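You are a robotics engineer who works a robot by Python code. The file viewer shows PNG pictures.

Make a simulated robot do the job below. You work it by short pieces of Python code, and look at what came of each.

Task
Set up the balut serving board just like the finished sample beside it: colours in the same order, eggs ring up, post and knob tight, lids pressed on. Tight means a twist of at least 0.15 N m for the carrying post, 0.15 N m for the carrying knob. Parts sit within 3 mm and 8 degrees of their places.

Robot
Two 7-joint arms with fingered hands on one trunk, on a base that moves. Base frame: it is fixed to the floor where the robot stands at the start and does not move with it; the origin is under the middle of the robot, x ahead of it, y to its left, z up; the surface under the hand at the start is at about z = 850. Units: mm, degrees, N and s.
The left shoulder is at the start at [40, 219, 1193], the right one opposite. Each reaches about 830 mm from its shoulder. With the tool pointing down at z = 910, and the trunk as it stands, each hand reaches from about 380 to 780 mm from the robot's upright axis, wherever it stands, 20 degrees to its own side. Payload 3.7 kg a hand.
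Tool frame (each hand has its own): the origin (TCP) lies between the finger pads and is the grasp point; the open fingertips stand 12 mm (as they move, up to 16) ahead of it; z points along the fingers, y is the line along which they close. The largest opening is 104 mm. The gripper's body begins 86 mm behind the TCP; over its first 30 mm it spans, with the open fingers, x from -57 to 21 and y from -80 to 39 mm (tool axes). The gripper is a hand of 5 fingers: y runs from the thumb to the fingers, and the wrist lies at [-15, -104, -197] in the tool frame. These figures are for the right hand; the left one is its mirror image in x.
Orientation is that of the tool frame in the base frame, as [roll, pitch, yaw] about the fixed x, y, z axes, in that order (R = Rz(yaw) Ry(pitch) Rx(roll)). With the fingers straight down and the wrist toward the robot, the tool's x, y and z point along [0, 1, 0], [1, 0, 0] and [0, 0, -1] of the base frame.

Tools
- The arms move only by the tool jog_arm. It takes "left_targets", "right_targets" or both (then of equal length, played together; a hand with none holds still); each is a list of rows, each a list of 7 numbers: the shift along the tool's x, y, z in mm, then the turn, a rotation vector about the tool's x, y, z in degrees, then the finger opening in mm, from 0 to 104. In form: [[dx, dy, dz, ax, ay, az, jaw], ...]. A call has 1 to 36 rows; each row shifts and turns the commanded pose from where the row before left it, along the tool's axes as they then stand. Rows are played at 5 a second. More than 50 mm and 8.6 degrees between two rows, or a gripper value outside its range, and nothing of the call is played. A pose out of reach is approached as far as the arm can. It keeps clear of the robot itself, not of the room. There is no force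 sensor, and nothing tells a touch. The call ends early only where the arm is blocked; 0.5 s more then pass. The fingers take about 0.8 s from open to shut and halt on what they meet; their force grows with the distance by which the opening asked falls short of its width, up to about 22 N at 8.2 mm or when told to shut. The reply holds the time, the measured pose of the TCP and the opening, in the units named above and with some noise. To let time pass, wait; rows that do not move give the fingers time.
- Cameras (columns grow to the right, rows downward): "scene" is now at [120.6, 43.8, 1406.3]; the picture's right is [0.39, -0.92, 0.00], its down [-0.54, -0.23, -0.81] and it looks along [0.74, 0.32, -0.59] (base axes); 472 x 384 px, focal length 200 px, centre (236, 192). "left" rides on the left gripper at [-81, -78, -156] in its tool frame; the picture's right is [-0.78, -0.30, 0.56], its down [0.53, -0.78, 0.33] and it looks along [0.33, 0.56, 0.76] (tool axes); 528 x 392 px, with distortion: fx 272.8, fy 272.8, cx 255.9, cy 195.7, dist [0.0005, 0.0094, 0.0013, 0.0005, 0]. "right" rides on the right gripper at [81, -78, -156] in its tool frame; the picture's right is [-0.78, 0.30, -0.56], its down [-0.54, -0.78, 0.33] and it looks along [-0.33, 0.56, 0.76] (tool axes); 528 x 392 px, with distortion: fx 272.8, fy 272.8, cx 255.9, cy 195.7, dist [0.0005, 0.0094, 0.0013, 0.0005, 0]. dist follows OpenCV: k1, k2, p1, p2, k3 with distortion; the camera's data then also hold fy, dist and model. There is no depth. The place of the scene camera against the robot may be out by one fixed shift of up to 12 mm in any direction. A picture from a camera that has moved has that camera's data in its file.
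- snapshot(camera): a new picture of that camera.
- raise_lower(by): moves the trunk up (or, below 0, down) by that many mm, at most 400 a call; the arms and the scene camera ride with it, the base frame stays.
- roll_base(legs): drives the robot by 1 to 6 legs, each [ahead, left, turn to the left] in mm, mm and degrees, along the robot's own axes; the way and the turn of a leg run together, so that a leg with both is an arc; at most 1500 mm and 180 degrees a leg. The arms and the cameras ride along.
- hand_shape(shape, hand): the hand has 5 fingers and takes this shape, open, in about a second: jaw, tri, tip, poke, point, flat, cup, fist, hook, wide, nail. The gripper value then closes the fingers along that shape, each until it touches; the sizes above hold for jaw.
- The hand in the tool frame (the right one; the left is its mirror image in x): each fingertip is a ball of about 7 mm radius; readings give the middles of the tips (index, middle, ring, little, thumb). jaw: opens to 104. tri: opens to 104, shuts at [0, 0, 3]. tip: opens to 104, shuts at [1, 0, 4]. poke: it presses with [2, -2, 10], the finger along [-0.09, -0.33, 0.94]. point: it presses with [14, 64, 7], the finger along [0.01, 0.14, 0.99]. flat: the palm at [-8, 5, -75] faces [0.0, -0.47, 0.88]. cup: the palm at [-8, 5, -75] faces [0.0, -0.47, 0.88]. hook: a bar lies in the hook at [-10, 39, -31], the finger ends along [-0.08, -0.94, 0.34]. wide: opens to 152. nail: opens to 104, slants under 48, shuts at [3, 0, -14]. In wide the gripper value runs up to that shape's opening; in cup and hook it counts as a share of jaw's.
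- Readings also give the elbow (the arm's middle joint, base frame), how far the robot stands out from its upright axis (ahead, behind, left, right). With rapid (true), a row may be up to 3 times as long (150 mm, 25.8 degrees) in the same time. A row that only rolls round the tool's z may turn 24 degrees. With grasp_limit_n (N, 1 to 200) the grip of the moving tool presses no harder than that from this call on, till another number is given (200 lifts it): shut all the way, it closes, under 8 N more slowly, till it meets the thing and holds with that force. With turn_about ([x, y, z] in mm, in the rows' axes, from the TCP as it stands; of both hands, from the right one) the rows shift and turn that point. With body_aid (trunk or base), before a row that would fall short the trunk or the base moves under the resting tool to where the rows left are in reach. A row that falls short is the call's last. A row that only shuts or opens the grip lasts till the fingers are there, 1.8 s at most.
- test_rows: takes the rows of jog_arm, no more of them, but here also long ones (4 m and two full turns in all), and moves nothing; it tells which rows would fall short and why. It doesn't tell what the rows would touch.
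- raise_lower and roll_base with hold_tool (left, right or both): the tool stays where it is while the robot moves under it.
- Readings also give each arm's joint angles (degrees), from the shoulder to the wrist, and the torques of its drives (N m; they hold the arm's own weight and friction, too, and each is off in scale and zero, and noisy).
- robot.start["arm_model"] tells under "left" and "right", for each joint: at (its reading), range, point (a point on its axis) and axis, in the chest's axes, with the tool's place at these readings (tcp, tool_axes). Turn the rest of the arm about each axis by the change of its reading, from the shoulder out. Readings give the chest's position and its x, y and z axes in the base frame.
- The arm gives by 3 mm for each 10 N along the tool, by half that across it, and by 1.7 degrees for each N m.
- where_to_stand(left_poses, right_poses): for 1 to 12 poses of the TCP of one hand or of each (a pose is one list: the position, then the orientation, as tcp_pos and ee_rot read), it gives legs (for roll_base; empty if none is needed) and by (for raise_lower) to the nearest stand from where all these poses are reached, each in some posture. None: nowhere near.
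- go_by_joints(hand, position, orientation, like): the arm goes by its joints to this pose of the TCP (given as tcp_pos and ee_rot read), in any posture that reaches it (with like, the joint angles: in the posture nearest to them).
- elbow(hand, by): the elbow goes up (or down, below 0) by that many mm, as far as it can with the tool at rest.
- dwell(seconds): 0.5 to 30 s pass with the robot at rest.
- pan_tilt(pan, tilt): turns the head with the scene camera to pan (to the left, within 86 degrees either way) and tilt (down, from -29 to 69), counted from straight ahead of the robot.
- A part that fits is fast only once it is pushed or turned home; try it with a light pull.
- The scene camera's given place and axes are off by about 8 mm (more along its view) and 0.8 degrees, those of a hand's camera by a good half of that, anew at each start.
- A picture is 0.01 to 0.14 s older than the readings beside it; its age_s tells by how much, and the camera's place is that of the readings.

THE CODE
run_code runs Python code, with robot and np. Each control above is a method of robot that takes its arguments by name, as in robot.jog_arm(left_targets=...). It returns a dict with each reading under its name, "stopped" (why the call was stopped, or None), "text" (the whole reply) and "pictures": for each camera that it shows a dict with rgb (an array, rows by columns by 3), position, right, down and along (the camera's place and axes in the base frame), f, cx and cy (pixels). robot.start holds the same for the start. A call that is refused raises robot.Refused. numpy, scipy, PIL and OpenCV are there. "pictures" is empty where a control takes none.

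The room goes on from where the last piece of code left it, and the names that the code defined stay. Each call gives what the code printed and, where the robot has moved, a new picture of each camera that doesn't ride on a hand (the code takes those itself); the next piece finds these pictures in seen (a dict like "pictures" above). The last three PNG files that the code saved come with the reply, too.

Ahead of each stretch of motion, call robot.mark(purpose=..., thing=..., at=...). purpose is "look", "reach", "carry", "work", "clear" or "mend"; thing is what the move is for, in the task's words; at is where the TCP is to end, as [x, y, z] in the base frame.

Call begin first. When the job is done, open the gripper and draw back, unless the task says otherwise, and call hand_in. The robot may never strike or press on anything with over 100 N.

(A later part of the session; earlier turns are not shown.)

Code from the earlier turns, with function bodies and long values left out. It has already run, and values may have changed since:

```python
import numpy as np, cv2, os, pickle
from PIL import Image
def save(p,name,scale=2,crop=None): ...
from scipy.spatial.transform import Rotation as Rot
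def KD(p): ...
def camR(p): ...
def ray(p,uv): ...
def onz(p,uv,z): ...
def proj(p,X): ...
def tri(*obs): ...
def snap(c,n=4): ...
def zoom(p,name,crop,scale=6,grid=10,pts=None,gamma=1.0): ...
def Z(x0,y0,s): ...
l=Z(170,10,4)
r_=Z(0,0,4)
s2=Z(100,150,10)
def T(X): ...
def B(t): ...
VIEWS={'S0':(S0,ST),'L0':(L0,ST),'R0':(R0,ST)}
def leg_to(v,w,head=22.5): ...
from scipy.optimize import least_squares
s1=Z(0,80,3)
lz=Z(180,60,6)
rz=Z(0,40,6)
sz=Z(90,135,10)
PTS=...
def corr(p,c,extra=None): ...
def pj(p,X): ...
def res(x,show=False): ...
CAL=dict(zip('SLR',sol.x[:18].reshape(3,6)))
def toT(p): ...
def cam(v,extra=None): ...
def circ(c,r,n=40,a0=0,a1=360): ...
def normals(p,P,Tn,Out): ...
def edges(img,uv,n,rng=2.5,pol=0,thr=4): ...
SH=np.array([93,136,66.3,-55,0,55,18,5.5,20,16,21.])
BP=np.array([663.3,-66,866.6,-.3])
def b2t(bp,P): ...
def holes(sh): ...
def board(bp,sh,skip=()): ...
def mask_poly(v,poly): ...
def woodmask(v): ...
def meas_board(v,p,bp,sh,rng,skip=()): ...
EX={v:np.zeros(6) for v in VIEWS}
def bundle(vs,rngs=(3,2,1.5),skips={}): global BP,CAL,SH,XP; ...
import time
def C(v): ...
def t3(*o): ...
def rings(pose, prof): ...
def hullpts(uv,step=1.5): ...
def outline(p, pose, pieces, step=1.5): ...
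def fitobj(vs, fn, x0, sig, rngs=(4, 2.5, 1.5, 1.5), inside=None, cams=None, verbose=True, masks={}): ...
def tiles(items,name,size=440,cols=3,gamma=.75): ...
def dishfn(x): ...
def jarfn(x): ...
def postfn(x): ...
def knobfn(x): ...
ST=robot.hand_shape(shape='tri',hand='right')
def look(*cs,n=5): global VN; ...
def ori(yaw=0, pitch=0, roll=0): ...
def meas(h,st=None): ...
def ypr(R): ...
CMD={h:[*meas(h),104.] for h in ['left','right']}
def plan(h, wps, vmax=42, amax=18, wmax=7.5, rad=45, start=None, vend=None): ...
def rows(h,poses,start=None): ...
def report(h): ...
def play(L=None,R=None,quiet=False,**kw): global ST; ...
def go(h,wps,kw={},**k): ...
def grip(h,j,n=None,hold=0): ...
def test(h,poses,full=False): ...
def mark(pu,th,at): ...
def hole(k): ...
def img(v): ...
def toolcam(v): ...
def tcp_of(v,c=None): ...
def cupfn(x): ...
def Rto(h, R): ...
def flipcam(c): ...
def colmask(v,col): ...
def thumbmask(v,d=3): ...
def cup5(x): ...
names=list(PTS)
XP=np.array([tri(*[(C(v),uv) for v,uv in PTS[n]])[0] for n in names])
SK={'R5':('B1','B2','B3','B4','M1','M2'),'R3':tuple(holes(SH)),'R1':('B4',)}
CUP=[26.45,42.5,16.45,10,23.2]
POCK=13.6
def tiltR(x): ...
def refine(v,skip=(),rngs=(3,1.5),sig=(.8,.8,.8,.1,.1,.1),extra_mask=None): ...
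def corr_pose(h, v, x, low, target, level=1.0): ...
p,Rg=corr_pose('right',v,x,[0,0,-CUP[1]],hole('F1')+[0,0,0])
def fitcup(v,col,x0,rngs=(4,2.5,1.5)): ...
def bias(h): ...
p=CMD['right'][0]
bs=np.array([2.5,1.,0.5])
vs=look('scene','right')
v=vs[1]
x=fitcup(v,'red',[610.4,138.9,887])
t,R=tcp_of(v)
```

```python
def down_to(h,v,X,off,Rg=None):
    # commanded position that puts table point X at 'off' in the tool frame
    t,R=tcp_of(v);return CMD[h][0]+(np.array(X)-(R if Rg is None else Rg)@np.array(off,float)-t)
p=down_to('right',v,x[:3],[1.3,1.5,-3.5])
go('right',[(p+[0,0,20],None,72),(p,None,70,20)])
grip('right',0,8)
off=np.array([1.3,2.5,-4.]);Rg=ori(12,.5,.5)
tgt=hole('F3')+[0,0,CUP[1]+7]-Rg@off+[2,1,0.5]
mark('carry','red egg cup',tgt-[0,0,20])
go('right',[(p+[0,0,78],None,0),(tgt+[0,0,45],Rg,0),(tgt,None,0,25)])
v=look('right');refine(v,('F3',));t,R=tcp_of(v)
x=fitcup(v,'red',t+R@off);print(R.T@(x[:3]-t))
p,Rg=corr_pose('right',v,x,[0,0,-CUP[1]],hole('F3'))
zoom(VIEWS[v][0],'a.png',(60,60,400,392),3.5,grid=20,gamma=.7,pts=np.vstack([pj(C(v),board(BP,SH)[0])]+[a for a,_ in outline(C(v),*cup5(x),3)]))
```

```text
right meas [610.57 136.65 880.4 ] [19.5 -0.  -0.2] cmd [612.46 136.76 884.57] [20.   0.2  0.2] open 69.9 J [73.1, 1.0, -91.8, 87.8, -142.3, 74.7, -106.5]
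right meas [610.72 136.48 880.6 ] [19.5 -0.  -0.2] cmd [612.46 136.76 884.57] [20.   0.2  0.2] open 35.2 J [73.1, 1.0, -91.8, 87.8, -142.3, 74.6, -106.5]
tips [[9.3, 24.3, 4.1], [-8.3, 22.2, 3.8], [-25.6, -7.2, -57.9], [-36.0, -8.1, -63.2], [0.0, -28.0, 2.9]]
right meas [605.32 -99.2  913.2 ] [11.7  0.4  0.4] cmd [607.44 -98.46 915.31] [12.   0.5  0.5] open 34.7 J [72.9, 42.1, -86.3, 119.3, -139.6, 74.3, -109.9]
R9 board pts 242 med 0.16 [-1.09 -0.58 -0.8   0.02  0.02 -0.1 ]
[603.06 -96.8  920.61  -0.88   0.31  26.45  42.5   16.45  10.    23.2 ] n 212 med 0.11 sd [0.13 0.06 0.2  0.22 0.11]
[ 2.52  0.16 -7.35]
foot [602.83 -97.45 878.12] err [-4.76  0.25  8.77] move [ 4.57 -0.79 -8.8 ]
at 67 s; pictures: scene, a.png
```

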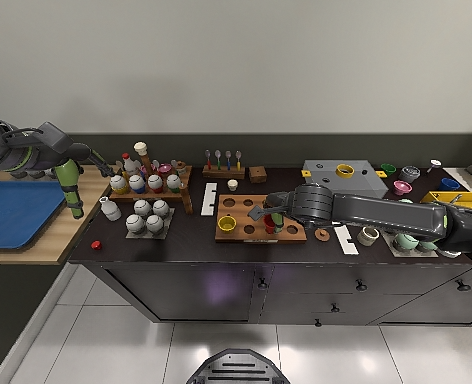

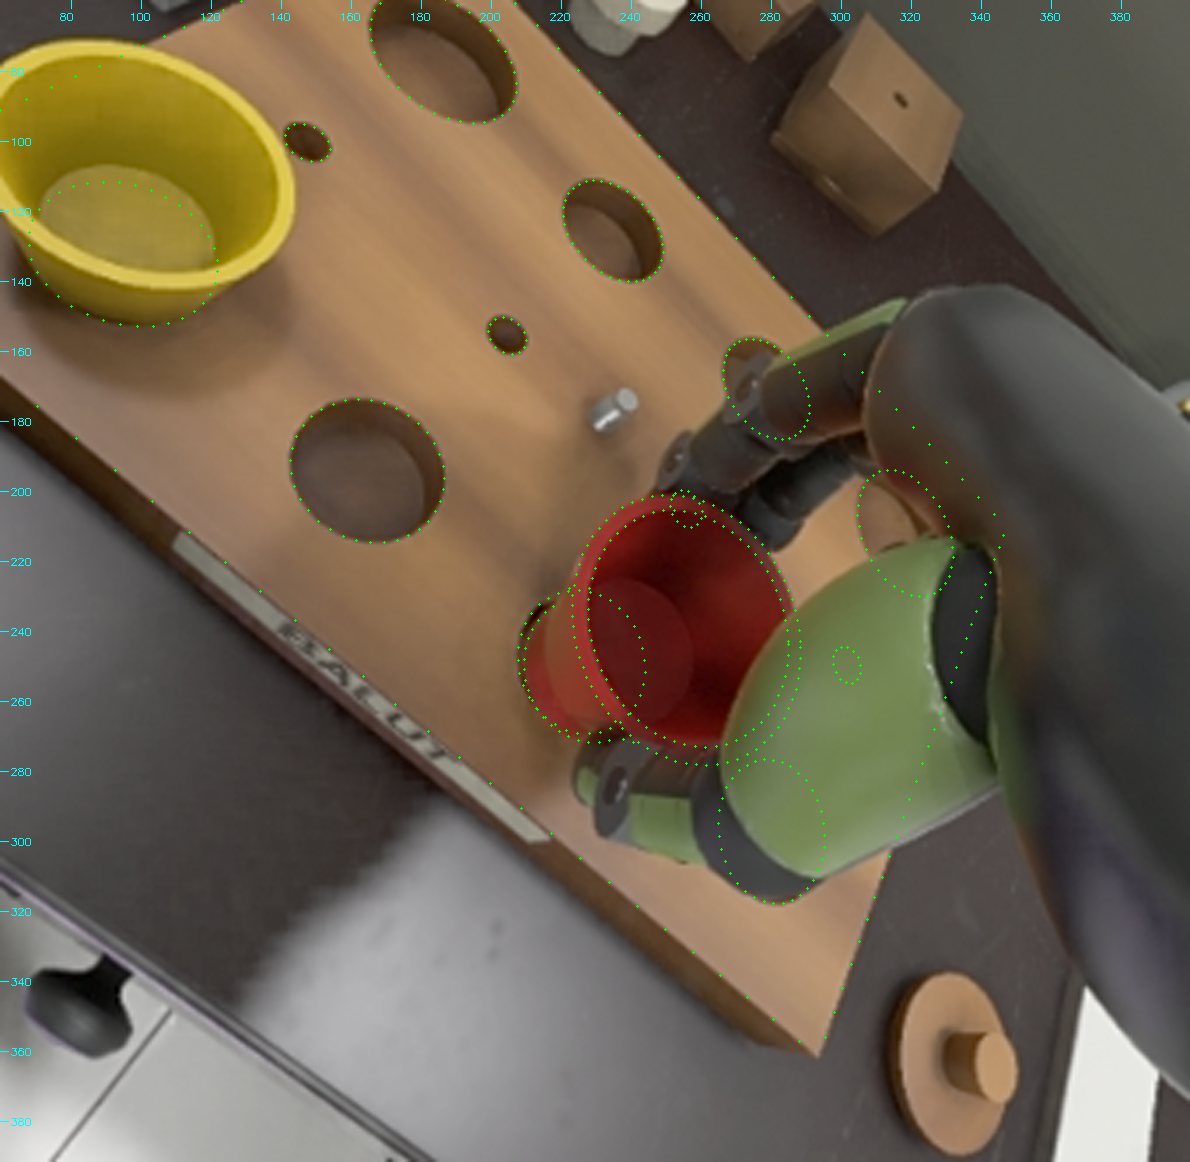

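```python
def bundle(vs,rngs=(2,1.5),skips={}):
    global CAL,SH,BP,XP
    from scipy.sparse import lil_matrix
    for rng in rngs:
        M={v:meas_board(v,cam(v,EX[v]),BP,SH,rng,skips.get(v,())) for v in vs};TV={v:toT(VIEWS[v][0]) for v in vs}
        nm=[n for n in names if sum(v in vs for v,_ in PTS[n])>=2];idx=[names.index(n) for n in nm]
        ob={v:[(i,uv) for i,n in enumerate(nm) for vv,uv in PTS[n] if vv==v] for v in vs}
        def unpack(x):
            return dict(zip('SLR',x[:18].reshape(3,6))),x[18:22],x[22:33],dict(zip(vs,x[33:33+6*len(vs)].reshape(-1,6))),x[33+6*len(vs):].reshape(-1,3)
        def f(x):
            cal,bp,sh,ex,X=unpack(x);o=[];Pc={}
            for v in vs:
                c=corr(TV[v],cal[v[0]],ex[v]);E,n,ok=M[v];sk=skips.get(v,())
                if sk not in Pc: Pc[sk]=board(bp,sh,sk)[0]
                e=((pj(c,Pc[sk][ok])-E[ok])*n[ok]).sum(1);o.append(np.sign(e)*np.sqrt(np.log1p((e/.35)**2))*.5)
                if ob[v]: e=(pj(c,X[[i for i,_ in ob[v]]])-np.array([u for _,u in ob[v]])).ravel();o.append(np.sign(e)*np.sqrt(np.log1p((e/.6)**2)*2))
                o.append(ex[v]/[.8,.8,.8,.1,.1,.1])
            o+=[cal['S']/[6,6,9,.6,.6,.6],cal['L']/[3,3,4,.35,.35,.35],cal['R']/[3,3,4,.35,.35,.35]]
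            return np.concatenate(o)
        x=np.r_[np.ravel([CAL[k] for k in 'SLR']),BP,SH,np.ravel([EX[v] for v in vs]),XP[idx].ravel()]
        f0=f(x);Sp=np.zeros((len(f0),len(x)),bool);r=0
        for j,v in enumerate(vs):
            nb=M[v][2].sum();ci='SLR'.index(v[0])*6;n_=nb+2*len(ob[v])+6
            Sp[r:r+n_,ci:ci+6]=1;Sp[r:r+n_,33+6*j:39+6*j]=1;Sp[r:r+nb,18:33]=1
            for a,(i,_) in enumerate(ob[v]): Sp[r+nb+2*a:r+nb+2*a+2,33+6*len(vs)+3*i:36+6*len(vs)+3*i]=1
            r+=n_
        Sp[r:,:18]=np.eye(18)
        from scipy.optimize._numdiff import approx_derivative, group_columns
        from scipy.sparse import csr_matrix
        Sp=csr_matrix(Sp);G=group_columns(Sp)
        so=least_squares(f,x,jac=lambda x:approx_derivative(f,x,method='2-point',abs_step=1e-5,sparsity=(Sp,G)).toarray(),max_nfev=10)
        CAL,BP,SH,ex,X=unpack(so.x);EX.update(ex);XP[idx]=X
    for v in vs:
        E,n,ok=M[v];e=((pj(cam(v,EX[v]),board(BP,SH,skips.get(v,()))[0][ok])-E[ok])*n[ok]).sum(1);print(v,ok.sum(),'%.2f'%np.median(abs(e)) if ok.sum() else '',EX[v])
    print(CAL,BP,SH);print('cal sd',np.sqrt(np.diag(np.linalg.inv(so.jac.T@so.jac)))[:22])
r9=Z(60,60,3.5)
PTS['block'].append(('R9',r9(901,100)));PTS['blkT'].append(('R9',r9(938,189)))
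SK.update(R6=SK['R5']+('F1',),R7=SK['R5']+('F1',),R8=('B1','B2','B3','B4','M1','F1'),R9=('F1','F3','M3','M4'))
BV=['S0','L0','R0','S1','L1','R1','R3','R5','R6','R7','R8','R9']
t0=time.time();bundle(BV,skips=SK);print(time.time()-t0)
def rim5(x):
    ro,ri=x[5:7];return x[:5],[([(ro,0),(ro,-.01)],True),([(ri,0),(ri,-.01)],True)]
fitobj(['R8','R9'],rim5,[*(hole('F1')+[0,0,29]),0,0,26.45,23.2],[5,5,5,3,3,1,1],rngs=(2,1.5),inside=lambda v:colmask(v,'yellow'));print(hole('F1'))
fitobj(['R5','R8','L0','L1'],rim5,[610.4,139,887,0,0,26.45,23.2],[5,5,5,0,0,1,1],rngs=(2,1.5),inside=lambda v:colmask(v,'red'))
fitobj(['R5','R8'],rim5,[610.4,139,887,0,0,26.45,23.2],[5,5,5,0,0,1,1],rngs=(2,1.5),inside=lambda v:colmask(v,'red'))
```

```text
S0 455 0.11 [-0.19  0.04  0.17 -0.   -0.    0.01]
L0 461 0.27 [ 0.64  0.24  0.03  0.04 -0.07  0.07]
R0 229 0.07 [-0.04  0.37  0.41  0.02  0.    0.06]
S1 460 0.11 [ 0.08 -0.04 -0.25  0.01  0.01  0.01]
L1 119 0.10 [-0.47 -0.35  0.08 -0.03  0.02 -0.06]
R1 324 0.12 [ 0.2  -0.26  0.3  -0.04 -0.02  0.06]
R3 10 0.05 [-0.3   0.22  0.32  0.01  0.01  0.02]
R5 139 0.09 [ 0.41  0.32  0.14 -0.04 -0.03 -0.03]
R6 124 0.09 [ 0.75  0.17 -0.08  0.02 -0.05  0.02]
R7 104 0.09 [-0.35 -0.69 -0.39 -0.02 -0.   -0.07]
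R8 47 0.07 [-0.18  0.21 -0.47  0.05  0.03 -0.04]
R9 241 0.11 [-0.54 -0.23 -0.27 -0.01  0.04 -0.05]
{'S': array([-0.3 ,  5.04, -2.63, -0.06, -0.72, -0.07]), 'L': array([-2.32,  0.05, -0.87,  0.05, -0.58,  0.05]), 'R': array([-1.05,  2.96, -3.01, -0.04,  0.3 ,  0.03])} [663.39 -65.16 870.68  -0.4 ] [ 92.07 135.06  65.93 -56.18  -2.26  53.64  17.01   5.35  21.32  16.92  21.37]
cal sd [2.27 2.59 2.15 0.17 0.19 0.14 1.79 1.61 2.15 0.14 0.14 0.14 1.66 1.46 2.13 0.1  0.09 0.11 1.48 1.5  2.49 0.13]
8.74169397354126
[608.89  34.95 900.8    0.04   0.    26.2   23.05] n 537 med 0.07 sd [0.03 0.02 0.04 0.08 0.11]
[607.91  34.12 870.68]
[610.11 138.46 888.27   0.     0.    26.31  22.99] n 795 med 0.13 sd [0.04 0.02 0.06 0.02 0.02]
[610.11 138.47 888.25   0.     0.    26.26  23.04] n 507 med 0.06 sd [0.04 0.02 0.07 0.02 0.02]
at 67 s; pictures: none, as the robot has not moved
```

```python
CUP=[26.25,42.3,16.35,10,23.04];ZT=846.5
def rimfit(v,col,x0,rr=None,rngs=(3,2,1.5)):
    rr=rr or [CUP[0],CUP[4]];vv=[v] if isinstance(v,str) else v
    return fitobj(vv,rim5,[*x0[:3],0,0,*rr],[8,8,8,6,6,0,0],rngs=rngs,inside=lambda v:colmask(v,col),masks={k:thumbmask(k) for k in vv})
v='R9';x=fitcup(v,'red',x,rngs=(2,1.5))
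p,Rg=corr_pose('right',v,x,[0,0,-CUP[1]],hole('F3')+[0,0,2])
go('right',[(p,Rg,0)])
v=look('right');SK[v]=SK['R9'];refine(v,SK[v])
x=fitcup(v,'red',hole('F3')+[0,0,44.3])
p,Rg=corr_pose('right',v,x,[0,0,-CUP[1]],hole('F3'))
err=np.linalg.norm((p-CMD['right'][0])[:2])
if err<1.5:
    go('right',[(p+[0,0,1],Rg,0,6),(p-[0,0,12.3+.4],None,0,7)])
    v=look('right');SK[v]=SK['R9'];refine(v,SK[v]);x=rimfit(v,'red',hole('F3')+[0,0,30]);print(x[:3]-hole('F3'))
zoom(VIEWS[v][0],'a.png',(190,190,300,300),6,grid=20,gamma=.7,pts=np.vstack([pj(C(v),board(BP,SH)[0])]))
```

```text
[602.04 -96.56 922.46  -0.87   0.2   26.25  42.3   16.35  10.    23.04] n 211 med 0.10 sd [0.13 0.06 0.2  0.22 0.11]
foot [601.89 -97.21 880.16] err [-5.09  0.53  7.48] move [ 4.97 -1.04 -7.5 ]
right meas [ 608.83 -100.11  907.3 ] [11.79  0.5   0.8 ] cmd [612.41 -99.5  907.81] [11.99  0.88  1.31] open 34.7 J [72.2, 42.1, -86.5, 118.0, -140.2, 72.6, -110.3]
R10 board pts 244 med 0.13 [ 0.27 -0.11 -0.49  0.04  0.01  0.03]
[606.74 -96.91 915.78  -0.54   0.18  26.25  42.3   16.35  10.    23.04] n 205 med 0.10 sd [0.13 0.06 0.2  0.23 0.11]
foot [606.61 -97.31 873.48] err [-0.37  0.43  2.8 ] move [ 0.27 -0.74 -2.81]
right meas [ 609.91 -100.12  891.9 ] [11.87  1.    1.5 ] cmd [ 612.68 -100.24  892.3 ] [11.98  1.17  1.8 ] open 35.2 J [70.2, 42.4, -87.2, 117.1, -142.8, 70.2, -109.6]
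R11 board pts 239 med 0.12 [ 0.68  0.33  0.46  0.05 -0.01  0.02]
[607.43 -97.1  900.93   0.11   0.32  26.25  23.04] n 182 med 0.07 sd [0.36 0.14 0.54 0.25 0.33]
[ 0.44  0.64 30.25]
at 71 s; pictures: scene, a.png
```

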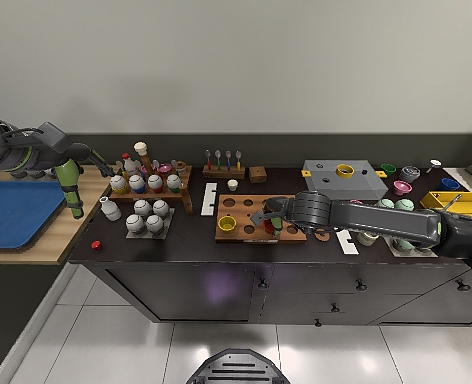

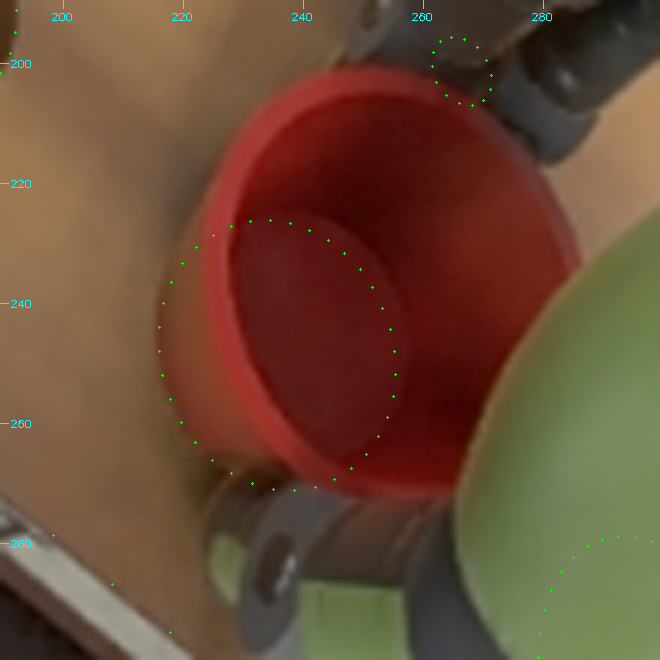

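```python
def jar3(x): return x[:3],[([(x[3],0),(x[3],-x[4])],True),([(x[5],0),(x[5],-.01)],True)]
xj=fitobj(['R0','S1','S0'],jar3,[586,-386,888,20.7,41,17.5],[5,5,3,3,3,2])
xp=fitobj(['R0','R1','S1'],rim5,[694,-394,879,0,0,27.5,24.5],[5,5,4,0,0,2,2])
def lid3(x): return x[:3],[([(x[3],0),(x[3],-x[4])],True),([(x[5],-x[4]),(x[5],-x[4]-x[6])],False)]
xl=fitobj(['R0','L0','R9','R10'],lid3,[599,-258,867,8,12,21,3],[5,5,3,2,3,2,2])
tiles([(v,*jar3(xj)) for v in ['R0','S1']]+[('R0',*rim5(xp))]+[(v,*lid3(xl)) for v in ['R0','L0','R9']],'a.png')
print('green egg rings',[t3(('R0',r_(*a)),('S1',s1(*b))) for a,b in [((1092,803),(1163,370)),((1098,922),(1194,414))]])
print('base front',onz(C('S1'),(236,349),250),onz(C('S1'),(236,349),350),onz(C('S1'),(236,349),0))
print('knob of door',t3(('S1',s1(788,613)),('S0',Z(0,100,3)(783,566)),('L0',l(1133,754))))
print('front edge',onz(C('S1'),(236,262),ZT),'floor line',onz(C('S1'),(236,324),0))
zoom(VIEWS['R10'][0],'b.png',(0,0,528,392),2.5,grid=20,gamma=.7)
```

```text
[ 586.68 -386.04  887.65   21.06   40.63   21.33] n 235 med 0.18 sd [0.19 0.28 0.49 0.12 0.47]
[ 693.4  -393.33  880.35    0.      0.     28.47   28.46] n 258 med 0.14 sd [0.14 0.24 0.29 0.09 0.09]
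[ 599.16 -257.99  869.08    7.09   14.42   21.22    1.14] n 387 med 0.18 sd [0.07 0.14 0.17 0.06 0.17]
green egg rings [(array([ 684.46, -475.77,  906.56]), [0.9, 0.9]), (array([ 620.68, -470.06,  912.81]), [0.4, 0.4])]
base front [387.6   10.88 250.  ] [375.87  10.11 350.  ] [416.94  12.79   0.  ]
knob of door (array([501.41, -78.71, 705.65]), [3.6, 1.9, 2.0])
front edge [513.07   7.55 846.5 ] floor line [534.04  13.53   0.  ]
at 71 s; pictures: a.png, b.png
```

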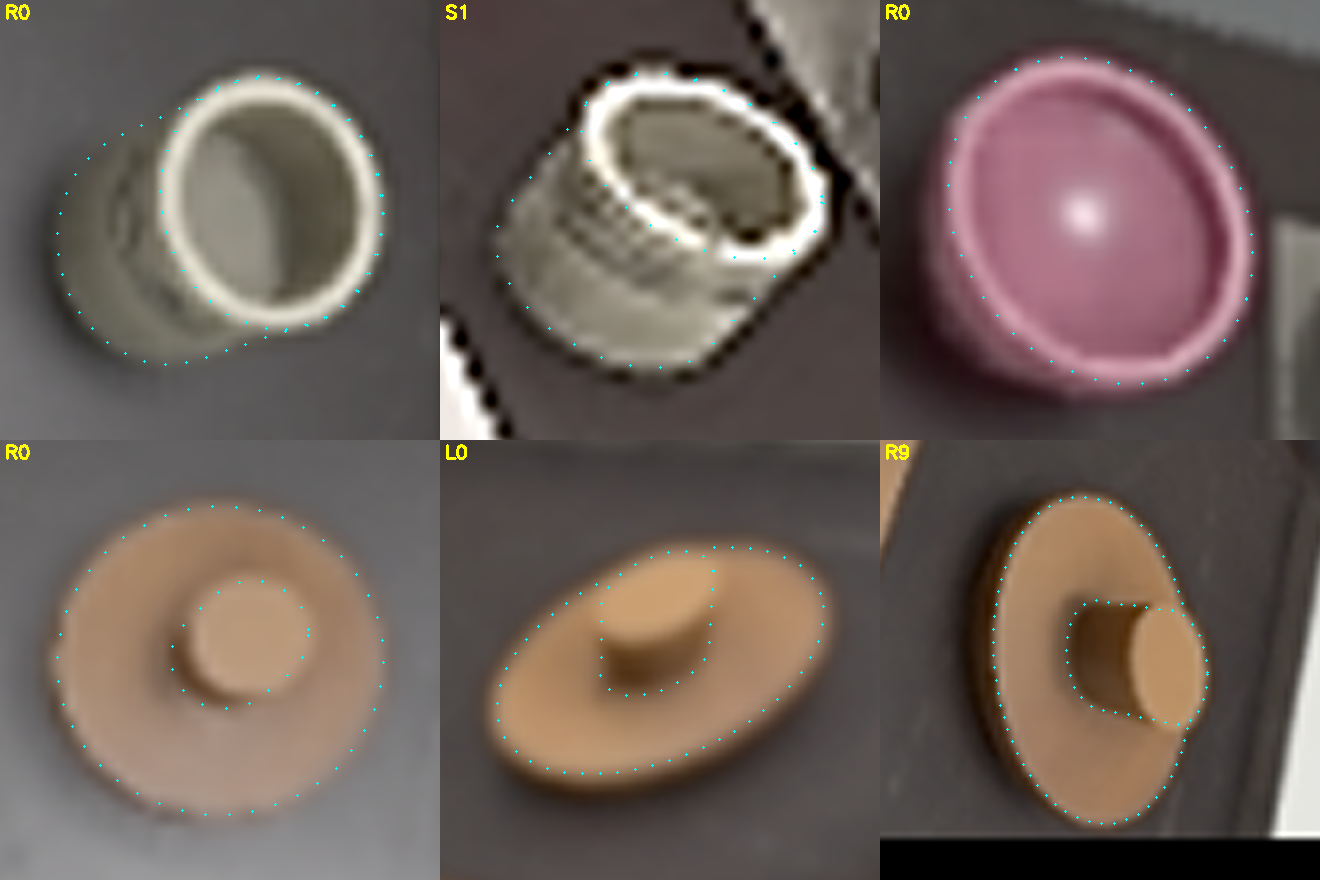

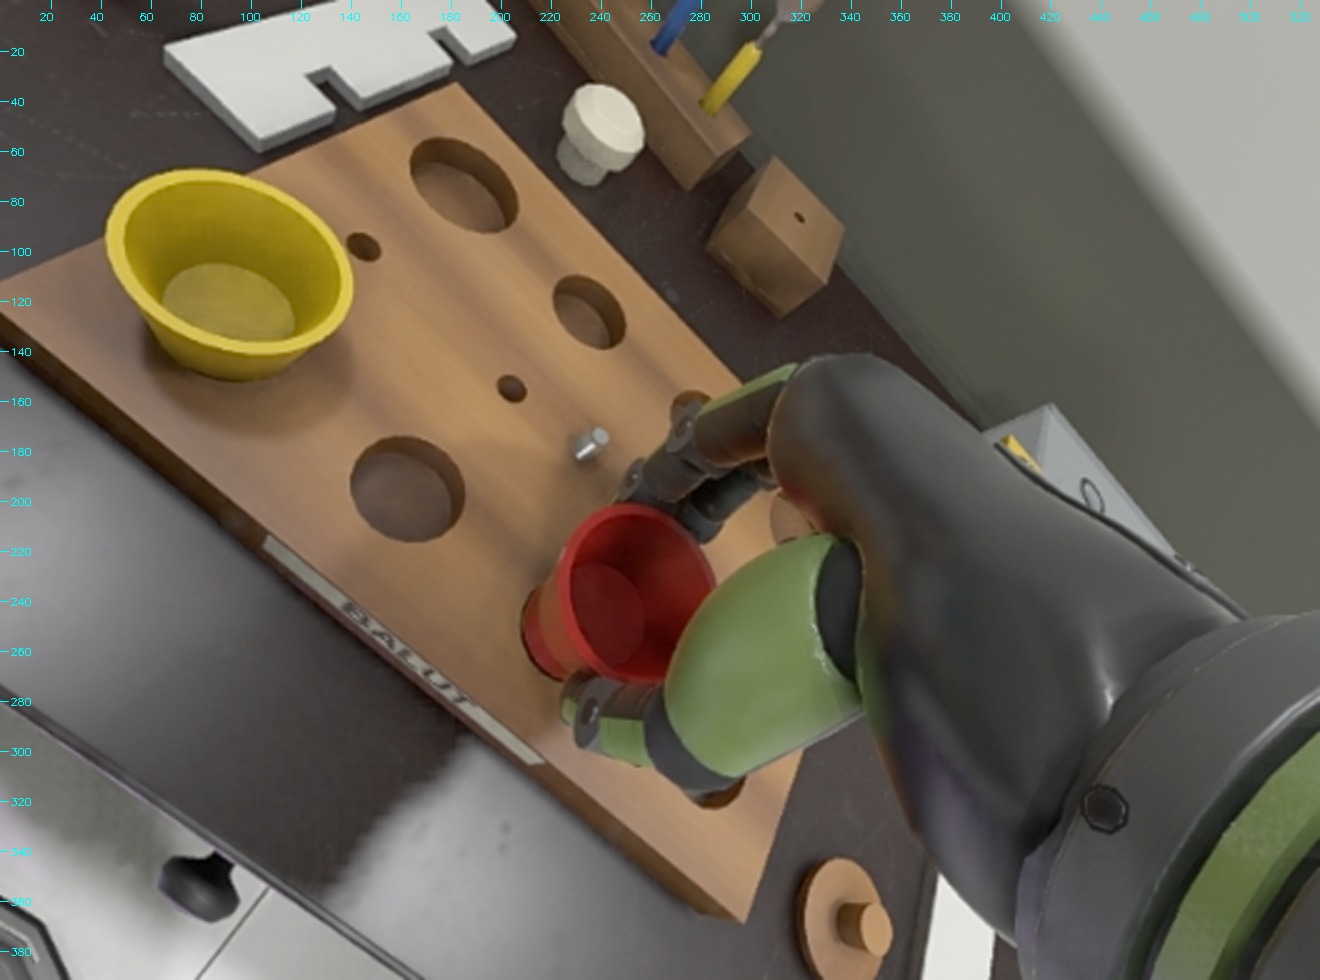

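```python
test('right',[([610,-100,945],ori(10)),([587,-386,935],ori(-5)),([587,-386,880],ori(-5)),([587,-386,950],ori(-5)),([717,-164,950],ori(10)),([717,-164,890],ori(10))])
mark('clear','red egg cup',CMD['right'][0]+[0,0,50])
grip('right',68)
mark('reach','salt jar',[586.7,-386,880])
p=CMD['right'][0];bs=np.array([2.5,-.5,1.5])
go('right',[(p+[0,0,52],None,68),(np.array([586.7,-386,935])+bs-ori(-5)@[1.3,1.5,0],ori(-5,.2,.1),64)])
v=look('right');refine(v,('F1','F3'));print(ST['time_s'])
def jar5(x): return x[:5],[([(x[5],0),(x[5],-x[6])],True),([(x[7],0),(x[7],-.01)],True),([(x[5],0),(x[5],-.01)],True)]
x=fitobj([v,'R0'],jar5,[586.7,-386,887.6,0,0,20.7,41,17.5],[5,5,3,0,0,2,3,2],rngs=(2.5,1.5,1.2),masks={v:thumbmask(v)});t,R=tcp_of(v);print(t,ypr(R),R.T@(x[:3]-t))
zoom(VIEWS[v][0],'a.png',(0,0,528,392),2.5,grid=20,gamma=.7,pts=pj(C(v),board(BP,SH)[0]));tiles([(v,*jar5(x))],'b.png',size=700,cols=1)
```

```text
right every row is in reach
right fingertips at the last pose, as now bent (base frame): [[739.0, 141.0, 885.0], [747.0, 126.0, 885.0], [733.0, 98.0, 955.0], [738.0, 87.0, 960.0], [700.0, 107.0, 886.0]]
right meas [ 609.24 -100.71  889.9 ] [11.88  0.9   1.5 ] cmd [ 612.68 -100.24  892.3 ] [11.98  1.17  1.8 ] open 68.0 J [70.1, 42.4, -87.2, 117.1, -142.8, 70.2, -109.6]
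tips [[9.5, 40.9, 4.1], [-9.1, 41.9, 3.6], [-25.0, -6.9, -56.8], [-36.5, -7.9, -64.4], [0.4, -41.5, 2.6]]
right meas [ 583.8  -388.16  936.7 ] [-5.3 -0.  -0.1] cmd [ 587.59 -387.66  936.5 ] [-5.   0.2  0.1] open 64.7 J [70.3, 84.8, -80.2, 117.6, -123.3, 54.7, -131.5]
R12 board pts 36 med 0.08 [-0.05 -0.14  0.17  0.01 -0.02  0.03]
83.4
[ 587.05 -385.92  888.02    0.      0.     20.9    40.72   17.49] n 437 med 0.09 sd [0.19 0.23 0.53 0.06 0.23]
[ 584.68 -387.42  937.39] [-5.14 -0.05 -0.06] [ 1.75  2.26 49.36]
at 83 s; pictures: scene, a.png, b.png
```

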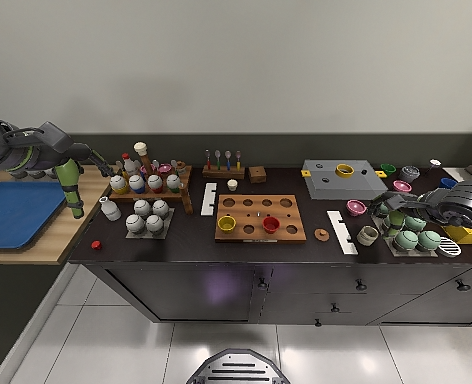

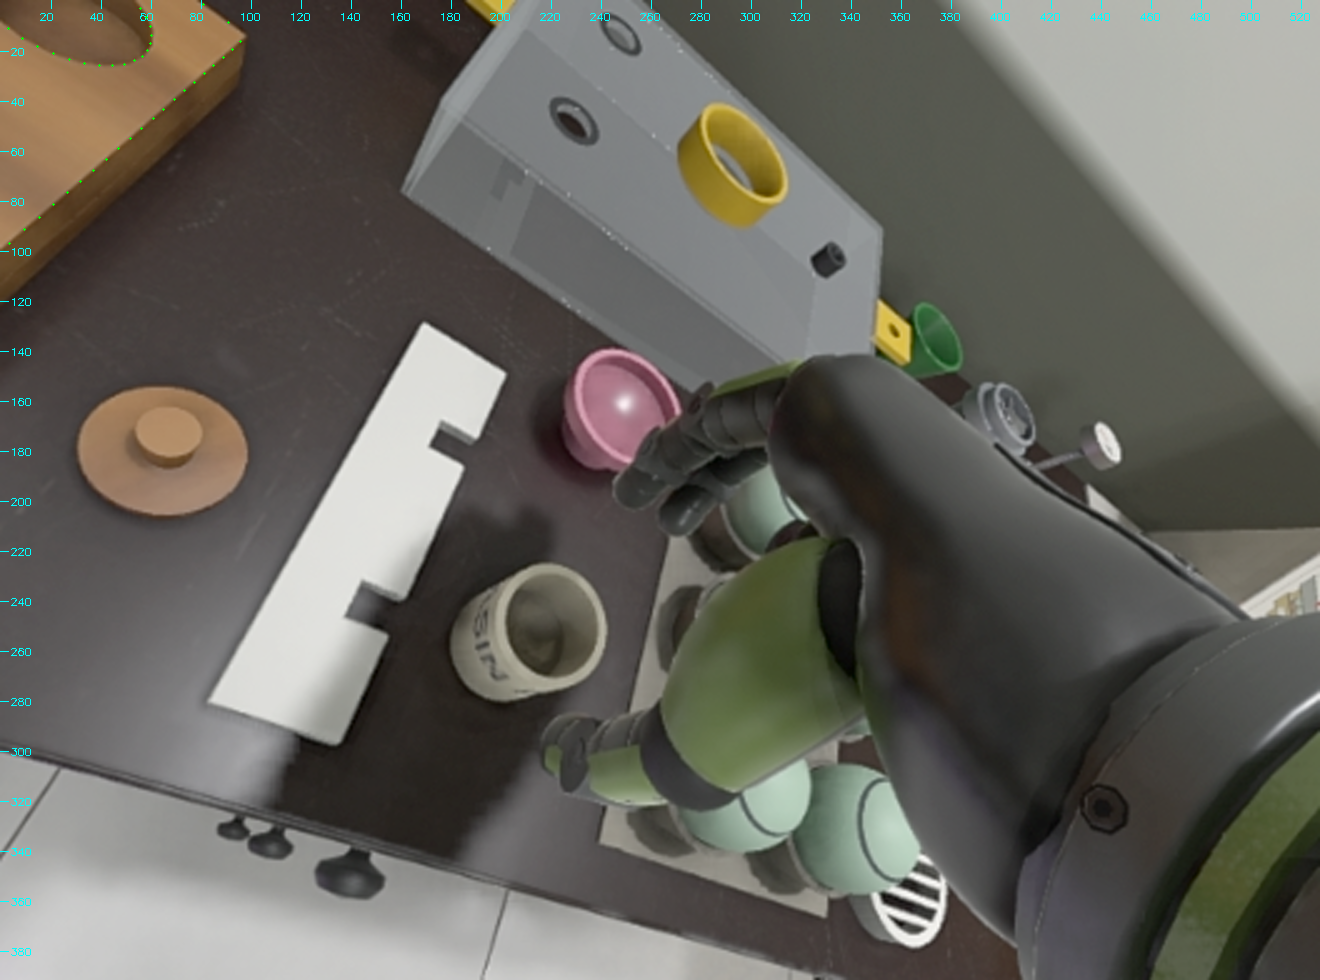

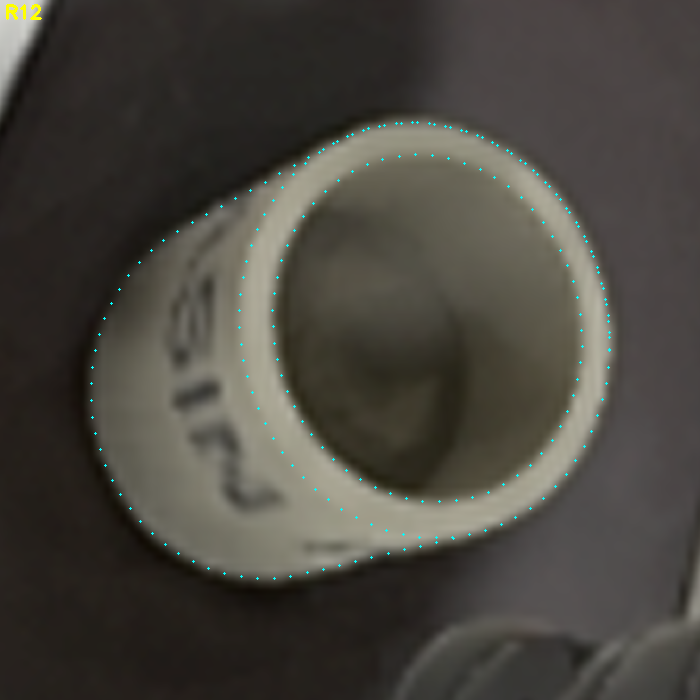

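```python
JAR=[20.85,40.7,17.5];xj=x.copy()
def unwrap(v,c,r,z0,z1,sc=6):
    a=np.radians(np.arange(0,360,.3));zz=np.arange(z1,z0,-1/sc);A,Zz=np.meshgrid(a,zz)
    P=np.c_[c[0]+r*np.cos(A.ravel()),c[1]+r*np.sin(A.ravel()),Zz.ravel()];p=C(v);uv=pj(p,P).astype(np.float32).reshape(*A.shape,2)
    im=cv2.remap(VIEWS[v][0]['rgb'],uv[...,0],uv[...,1],cv2.INTER_CUBIC)
    vis=(np.cos(A)*(p['position'][0]-c[0])+np.sin(A)*(p['position'][1]-c[1]))>r
    im=(255*(im/255.)**.7*vis[...,None]).astype(np.uint8).copy();cv2.putText(im,v,(5,15),0,.6,(255,255,0),2)
    for d in range(30,360,30): cv2.putText(im,str(d),(int(d/.3)-10,12),0,.4,(0,255,255),1)
    return im
sj=t3(('R1',rz(195,197)),('S1',sz(897,272)));print(sj)
ims=[unwrap(k,xj,20.85,855,888,5) for k in ['R12','R0']]+[unwrap(k,sj[0],20.85,868,900,5) for k in ['R1','L1','R5','R8']]
Image.fromarray(np.vstack(ims)).save('a.png')
b1=t3(('L1',lz(324,1031)),('S1',sz(142,648)),('S0',s2(245,570)));b2=t3(('L1',lz(111,490)),('S1',sz(352,203)));print(b1,b2)
ims=[unwrap(k,b1[0],20.5,850,890,5) for k in ['L1','S1']]+[unwrap(k,b2[0],20.5,865,905,5) for k in ['L1','S1']]
Image.fromarray(np.vstack(ims)).save('b.png')
```

```text
(array([887.56, 231.69, 920.24]), [0.1, 0.1])
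(array([680.78, 427.07, 926.83]), [0.1, 0.3, 0.1]) (array([879.39, 427.53, 957.92]), [0.5, 0.5])
at 83 s; pictures: a.png, b.png
```

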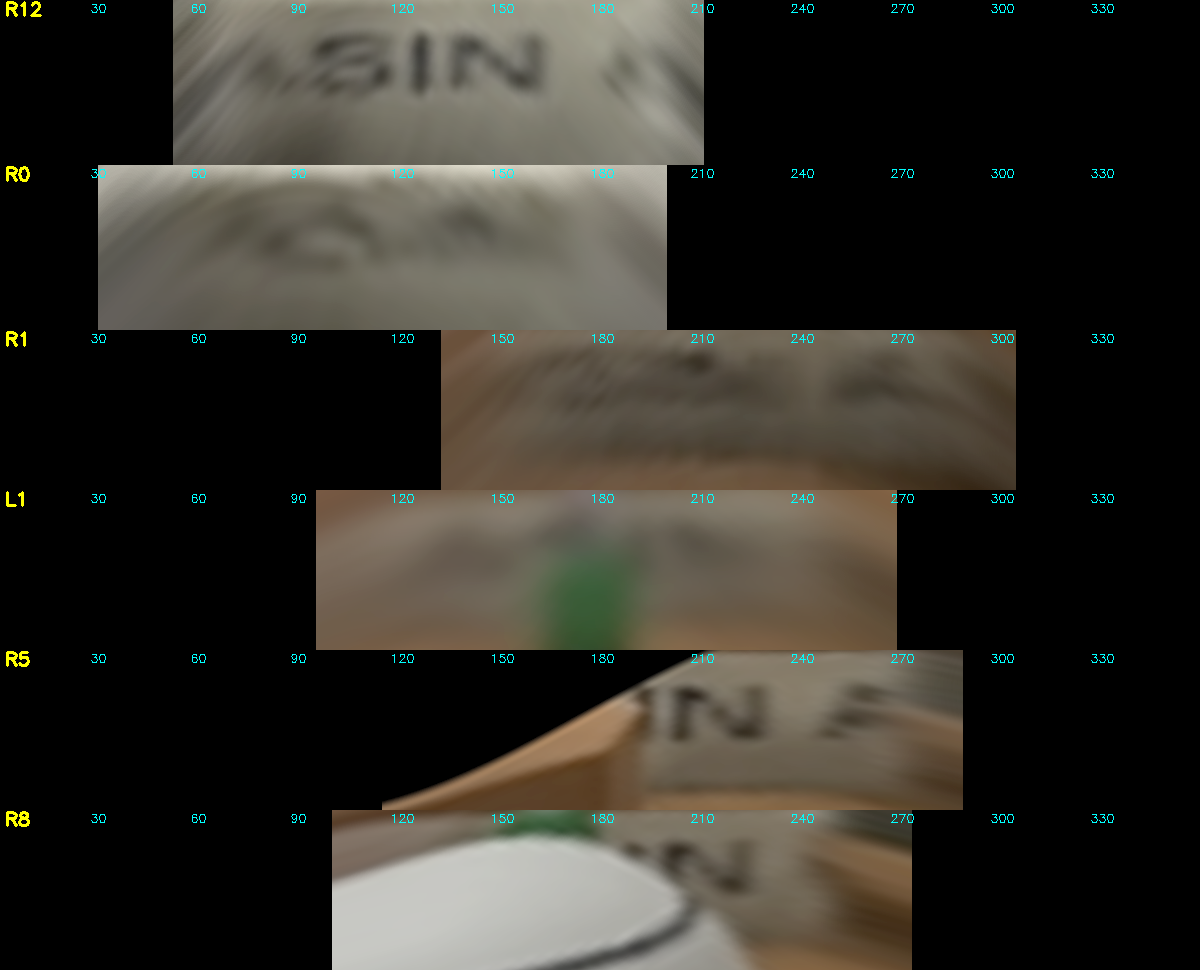

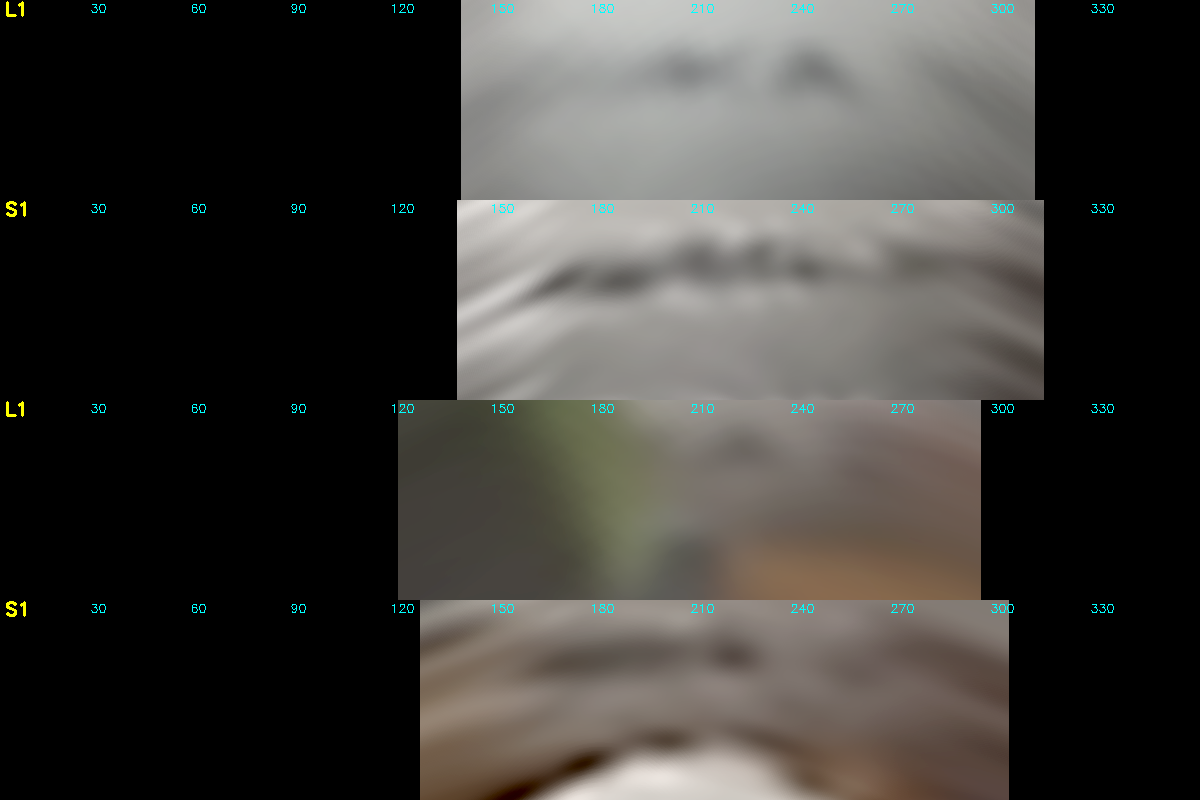

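```python
p=down_to('right',v,xj[:3],[1.5,1.0,-7])
go('right',[(p+[0,0,22],None,62),(p,None,60,20)])
grip('right',0,8)
off=np.array([1.5,1.0,-7.5]);Rg=ori(8,.5,.3)
tgt=hole('B4')+[0,0,JAR[1]+6]-Rg@off+[3,-.5,0.5]
mark('carry','salt jar',tgt-[0,0,18])
go('right',[(p+[0,0,70],None,0),(tgt+[0,0,38],Rg,0),(tgt,None,0,25)])
v=look('right');SK[v]=('F1','F3','B4');refine(v,SK[v]);t,R=tcp_of(v)
def fitjar(v,x0,rngs=(4,2.5,1.5)): return fitobj([v],jar5,[*x0[:3],0,0]+JAR,[8,8,8,8,8,0,0,0],rngs=rngs,inside=lambda v:colmask(v,'cream'),masks={v:thumbmask(v)})
x=fitjar(v,t+R@off);print(R.T@(x[:3]-t))
p,Rg=corr_pose('right',v,x,[0,0,-JAR[1]],hole('B4'))
def show(v,fn=None,x=None,crop=(100,100,380,380),sc=4,name='a.png'):
    pts=[pj(C(v),board(BP,SH)[0])]
    if fn: pts+=[a for a,_ in outline(C(v),*fn(x),3)]
    zoom(VIEWS[v][0],name,crop,sc,grid=20,gamma=.7,pts=np.vstack(pts))
show(v,jar5,x)
```

```text
right meas [ 585.55 -387.58  881.9 ] [-5.3 -0.  -0.2] cmd [ 588.82 -387.58  880.13] [-5.   0.2  0.1] open 60.6 J [63.8, 82.1, -83.6, 114.3, -132.4, 47.6, -125.6]
right meas [ 585.4  -387.95  881.7 ] [-5.3 -0.  -0.2] cmd [ 588.82 -387.58  880.13] [-5.   0.2  0.1] open 34.6 J [63.7, 82.1, -83.6, 114.2, -132.5, 47.5, -125.6]
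tips [[9.1, 22.8, 4.1], [-8.2, 23.1, 3.9], [-25.5, -5.9, -59.5], [-36.7, -7.8, -65.7], [0.1, -27.2, 3.4]]
right meas [ 715.14 -170.88  910.2 ] [ 7.9  0.3 -0.3] cmd [ 718.61 -166.51  910.37] [8.  0.5 0.3] open 34.7 J [73.6, 42.1, -82.6, 95.1, -131.3, 62.3, -127.7]
R13 board pts 166 med 0.22 [-0.84  0.74 -0.48  0.02  0.03  0.06]
[ 712.89 -166.93  917.92    0.18    0.11   20.85   40.7    17.5 ] n 188 med 0.08 sd [0.1  0.07 0.16 0.14 0.11]
[ 2.11 -2.   -7.59]
foot [ 712.81 -166.8   877.22] err [-3.52 -2.37  6.53] move [ 3.46  2.48 -6.52]
at 102 s; pictures: scene, a.png
```

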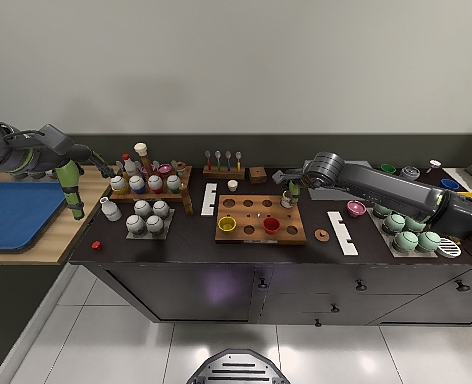

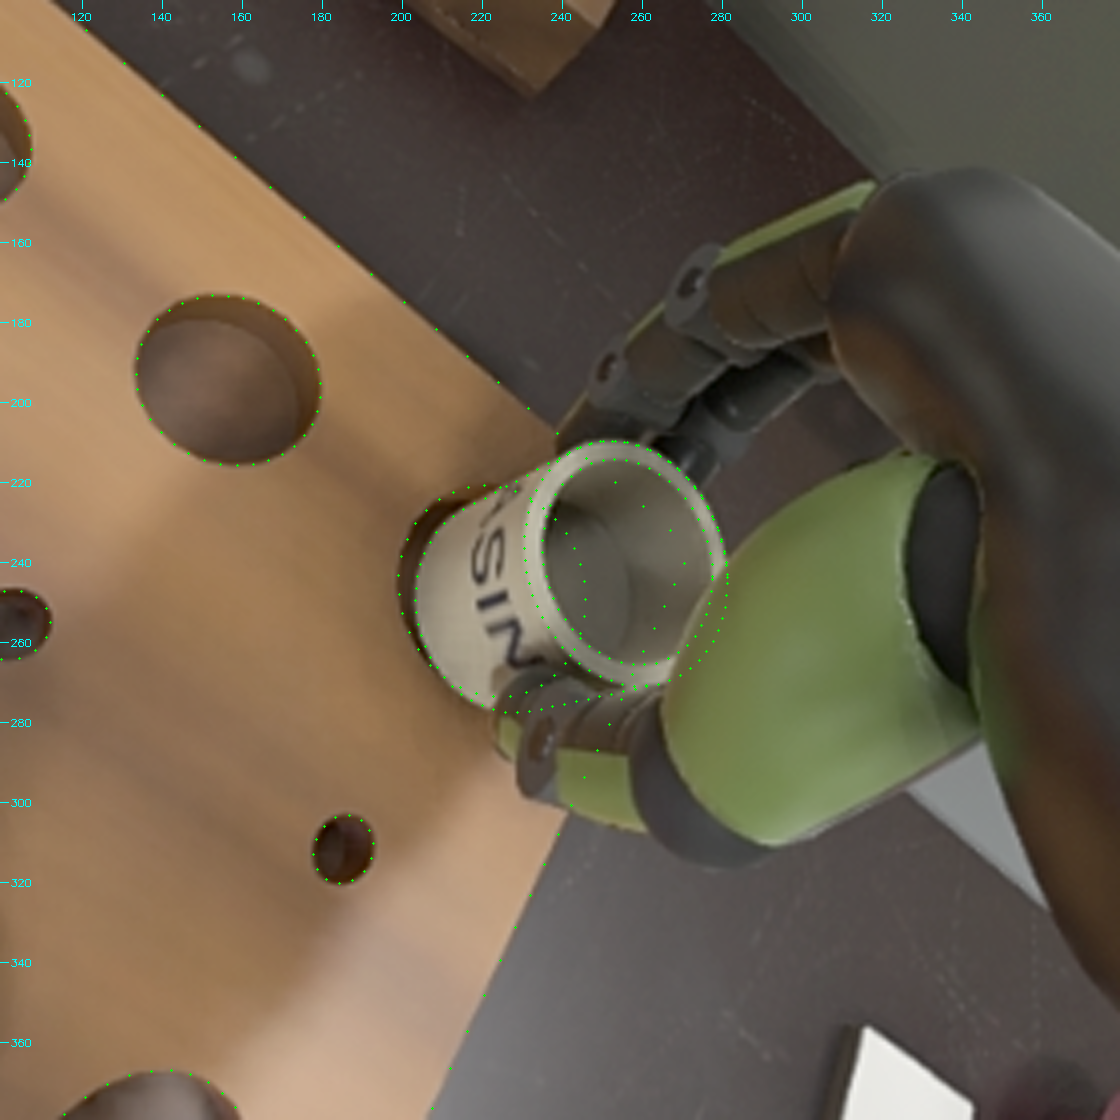

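```python
go('right',[(p+[0,0,2],Rg,0)])
v=look('right');SK[v]=('F1','F3','B4');refine(v,SK[v])
x=fitjar(v,hole('B4')+[0,0,42.7])
p,Rg=corr_pose('right',v,x,[0,0,-JAR[1]],hole('B4'))
show(v,jar5,x,(180,190,300,300),6,'b.png')
err=np.linalg.norm((p-CMD['right'][0])[:2])
if err<1.5:
    go('right',[(p+[0,0,.8],Rg,0,5),(p-[0,0,12.3],None,0,6)])
    v=look('right');SK[v]=('F1','F3','B4');refine(v,SK[v]);x=rimfit(v,'cream',hole('B4')+[0,0,29],[JAR[0],JAR[2]]);print(x[:3]-hole('B4'));t,R=tcp_of(v);print(R.T@(x[:3]-t))
    show(v,rim5,x,(180,190,300,300),6)
```

```text
right meas [ 720.59 -164.26  906.9 ] [ 7.9  0.2 -0.3] cmd [ 722.08 -164.03  905.84] [8.   0.58 0.1 ] open 34.7 J [73.4, 40.9, -82.7, 93.7, -131.7, 62.0, -127.7]
R14 board pts 159 med 0.27 [-0.53 -0.25  0.8   0.01 -0.01  0.02]
[ 716.93 -161.88  914.33   -0.1     0.18   20.85   40.7    17.5 ] n 187 med 0.08 sd [0.1  0.07 0.17 0.16 0.12]
foot [ 716.8  -161.95  873.63] err [0.46 2.48 2.95] move [-0.56 -2.54 -2.94]
at 103 s; pictures: scene, b.png
```

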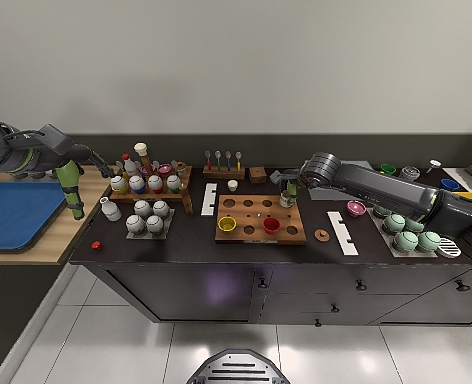

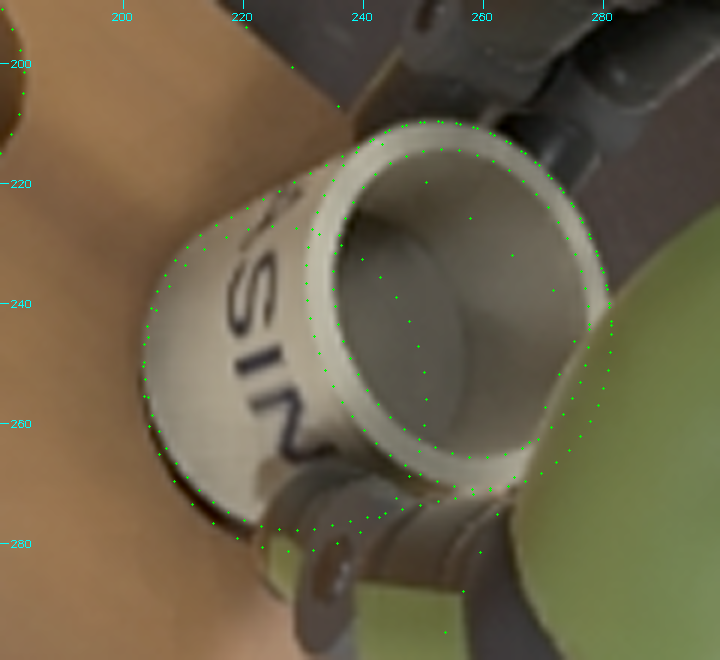

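```python
def settle(h,wps,n=2,**k):
    ps=plan(h,wps,**k);play(**{h[0].upper():ps+[ps[-1]]*n})
settle('right',[(p+[0,0,1.8],Rg,0)])
v=look('right');SK[v]=('F1','F3','B4');refine(v,SK[v])
x=fitjar(v,hole('B4')+[0,0,42.7])
p,Rg=corr_pose('right',v,x,[0,0,-JAR[1]],hole('B4'))
show(v,jar5,x,(180,190,300,300),6,'b.png')
err=np.linalg.norm((p-CMD['right'][0])[:2])
if err<1.2:
    go('right',[(p+[0,0,.6],Rg,0,5),(p-[0,0,12.3],None,0,6)])
    v=look('right');SK[v]=('F1','F3','B4');refine(v,SK[v]);x=rimfit(v,'cream',hole('B4')+[0,0,29],[JAR[0],JAR[2]]);print(x[:3]-hole('B4'));t,R=tcp_of(v);print(R.T@(x[:3]-t))
    show(v,rim5,x,(180,190,300,300),6)
```

```text
right meas [ 719.59 -165.9   904.3 ] [ 7.9  0.2 -0.3] cmd [ 721.51 -166.57  904.7 ] [8.   0.77 0.18] open 34.7 J [73.2, 41.3, -82.8, 94.0, -131.8, 61.7, -127.8]
R15 board pts 160 med 0.29 [-0.29 -0.1   0.4   0.02 -0.02  0.04]
[ 716.07 -164.72  912.41    0.03   -0.06   20.85   40.7    17.5 ] n 188 med 0.06 sd [0.1  0.07 0.16 0.15 0.12]
foot [ 716.12 -164.7   871.71] err [-0.22 -0.27  1.03] move [ 0.26  0.28 -1.03]
right meas [ 719.29 -167.4   891.9 ] [ 7.9  0.3 -0.3] cmd [ 721.77 -166.29  891.37] [8.   0.71 0.16] open 33.9 J [72.0, 41.0, -83.2, 93.1, -133.0, 60.3, -127.4]
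R16 board pts 153 med 0.31 [-0.34 -0.05 -0.34  0.02  0.02  0.1 ]
[ 716.19 -164.47  900.65   -0.02    0.15   20.85   17.5 ] n 110 med 0.07 sd [0.28 0.19 0.46 0.35 0.37]
[-0.15 -0.04 29.97]
[ 2.67 -2.14 -8.13]
at 106 s; pictures: scene, b.png, a.png
```

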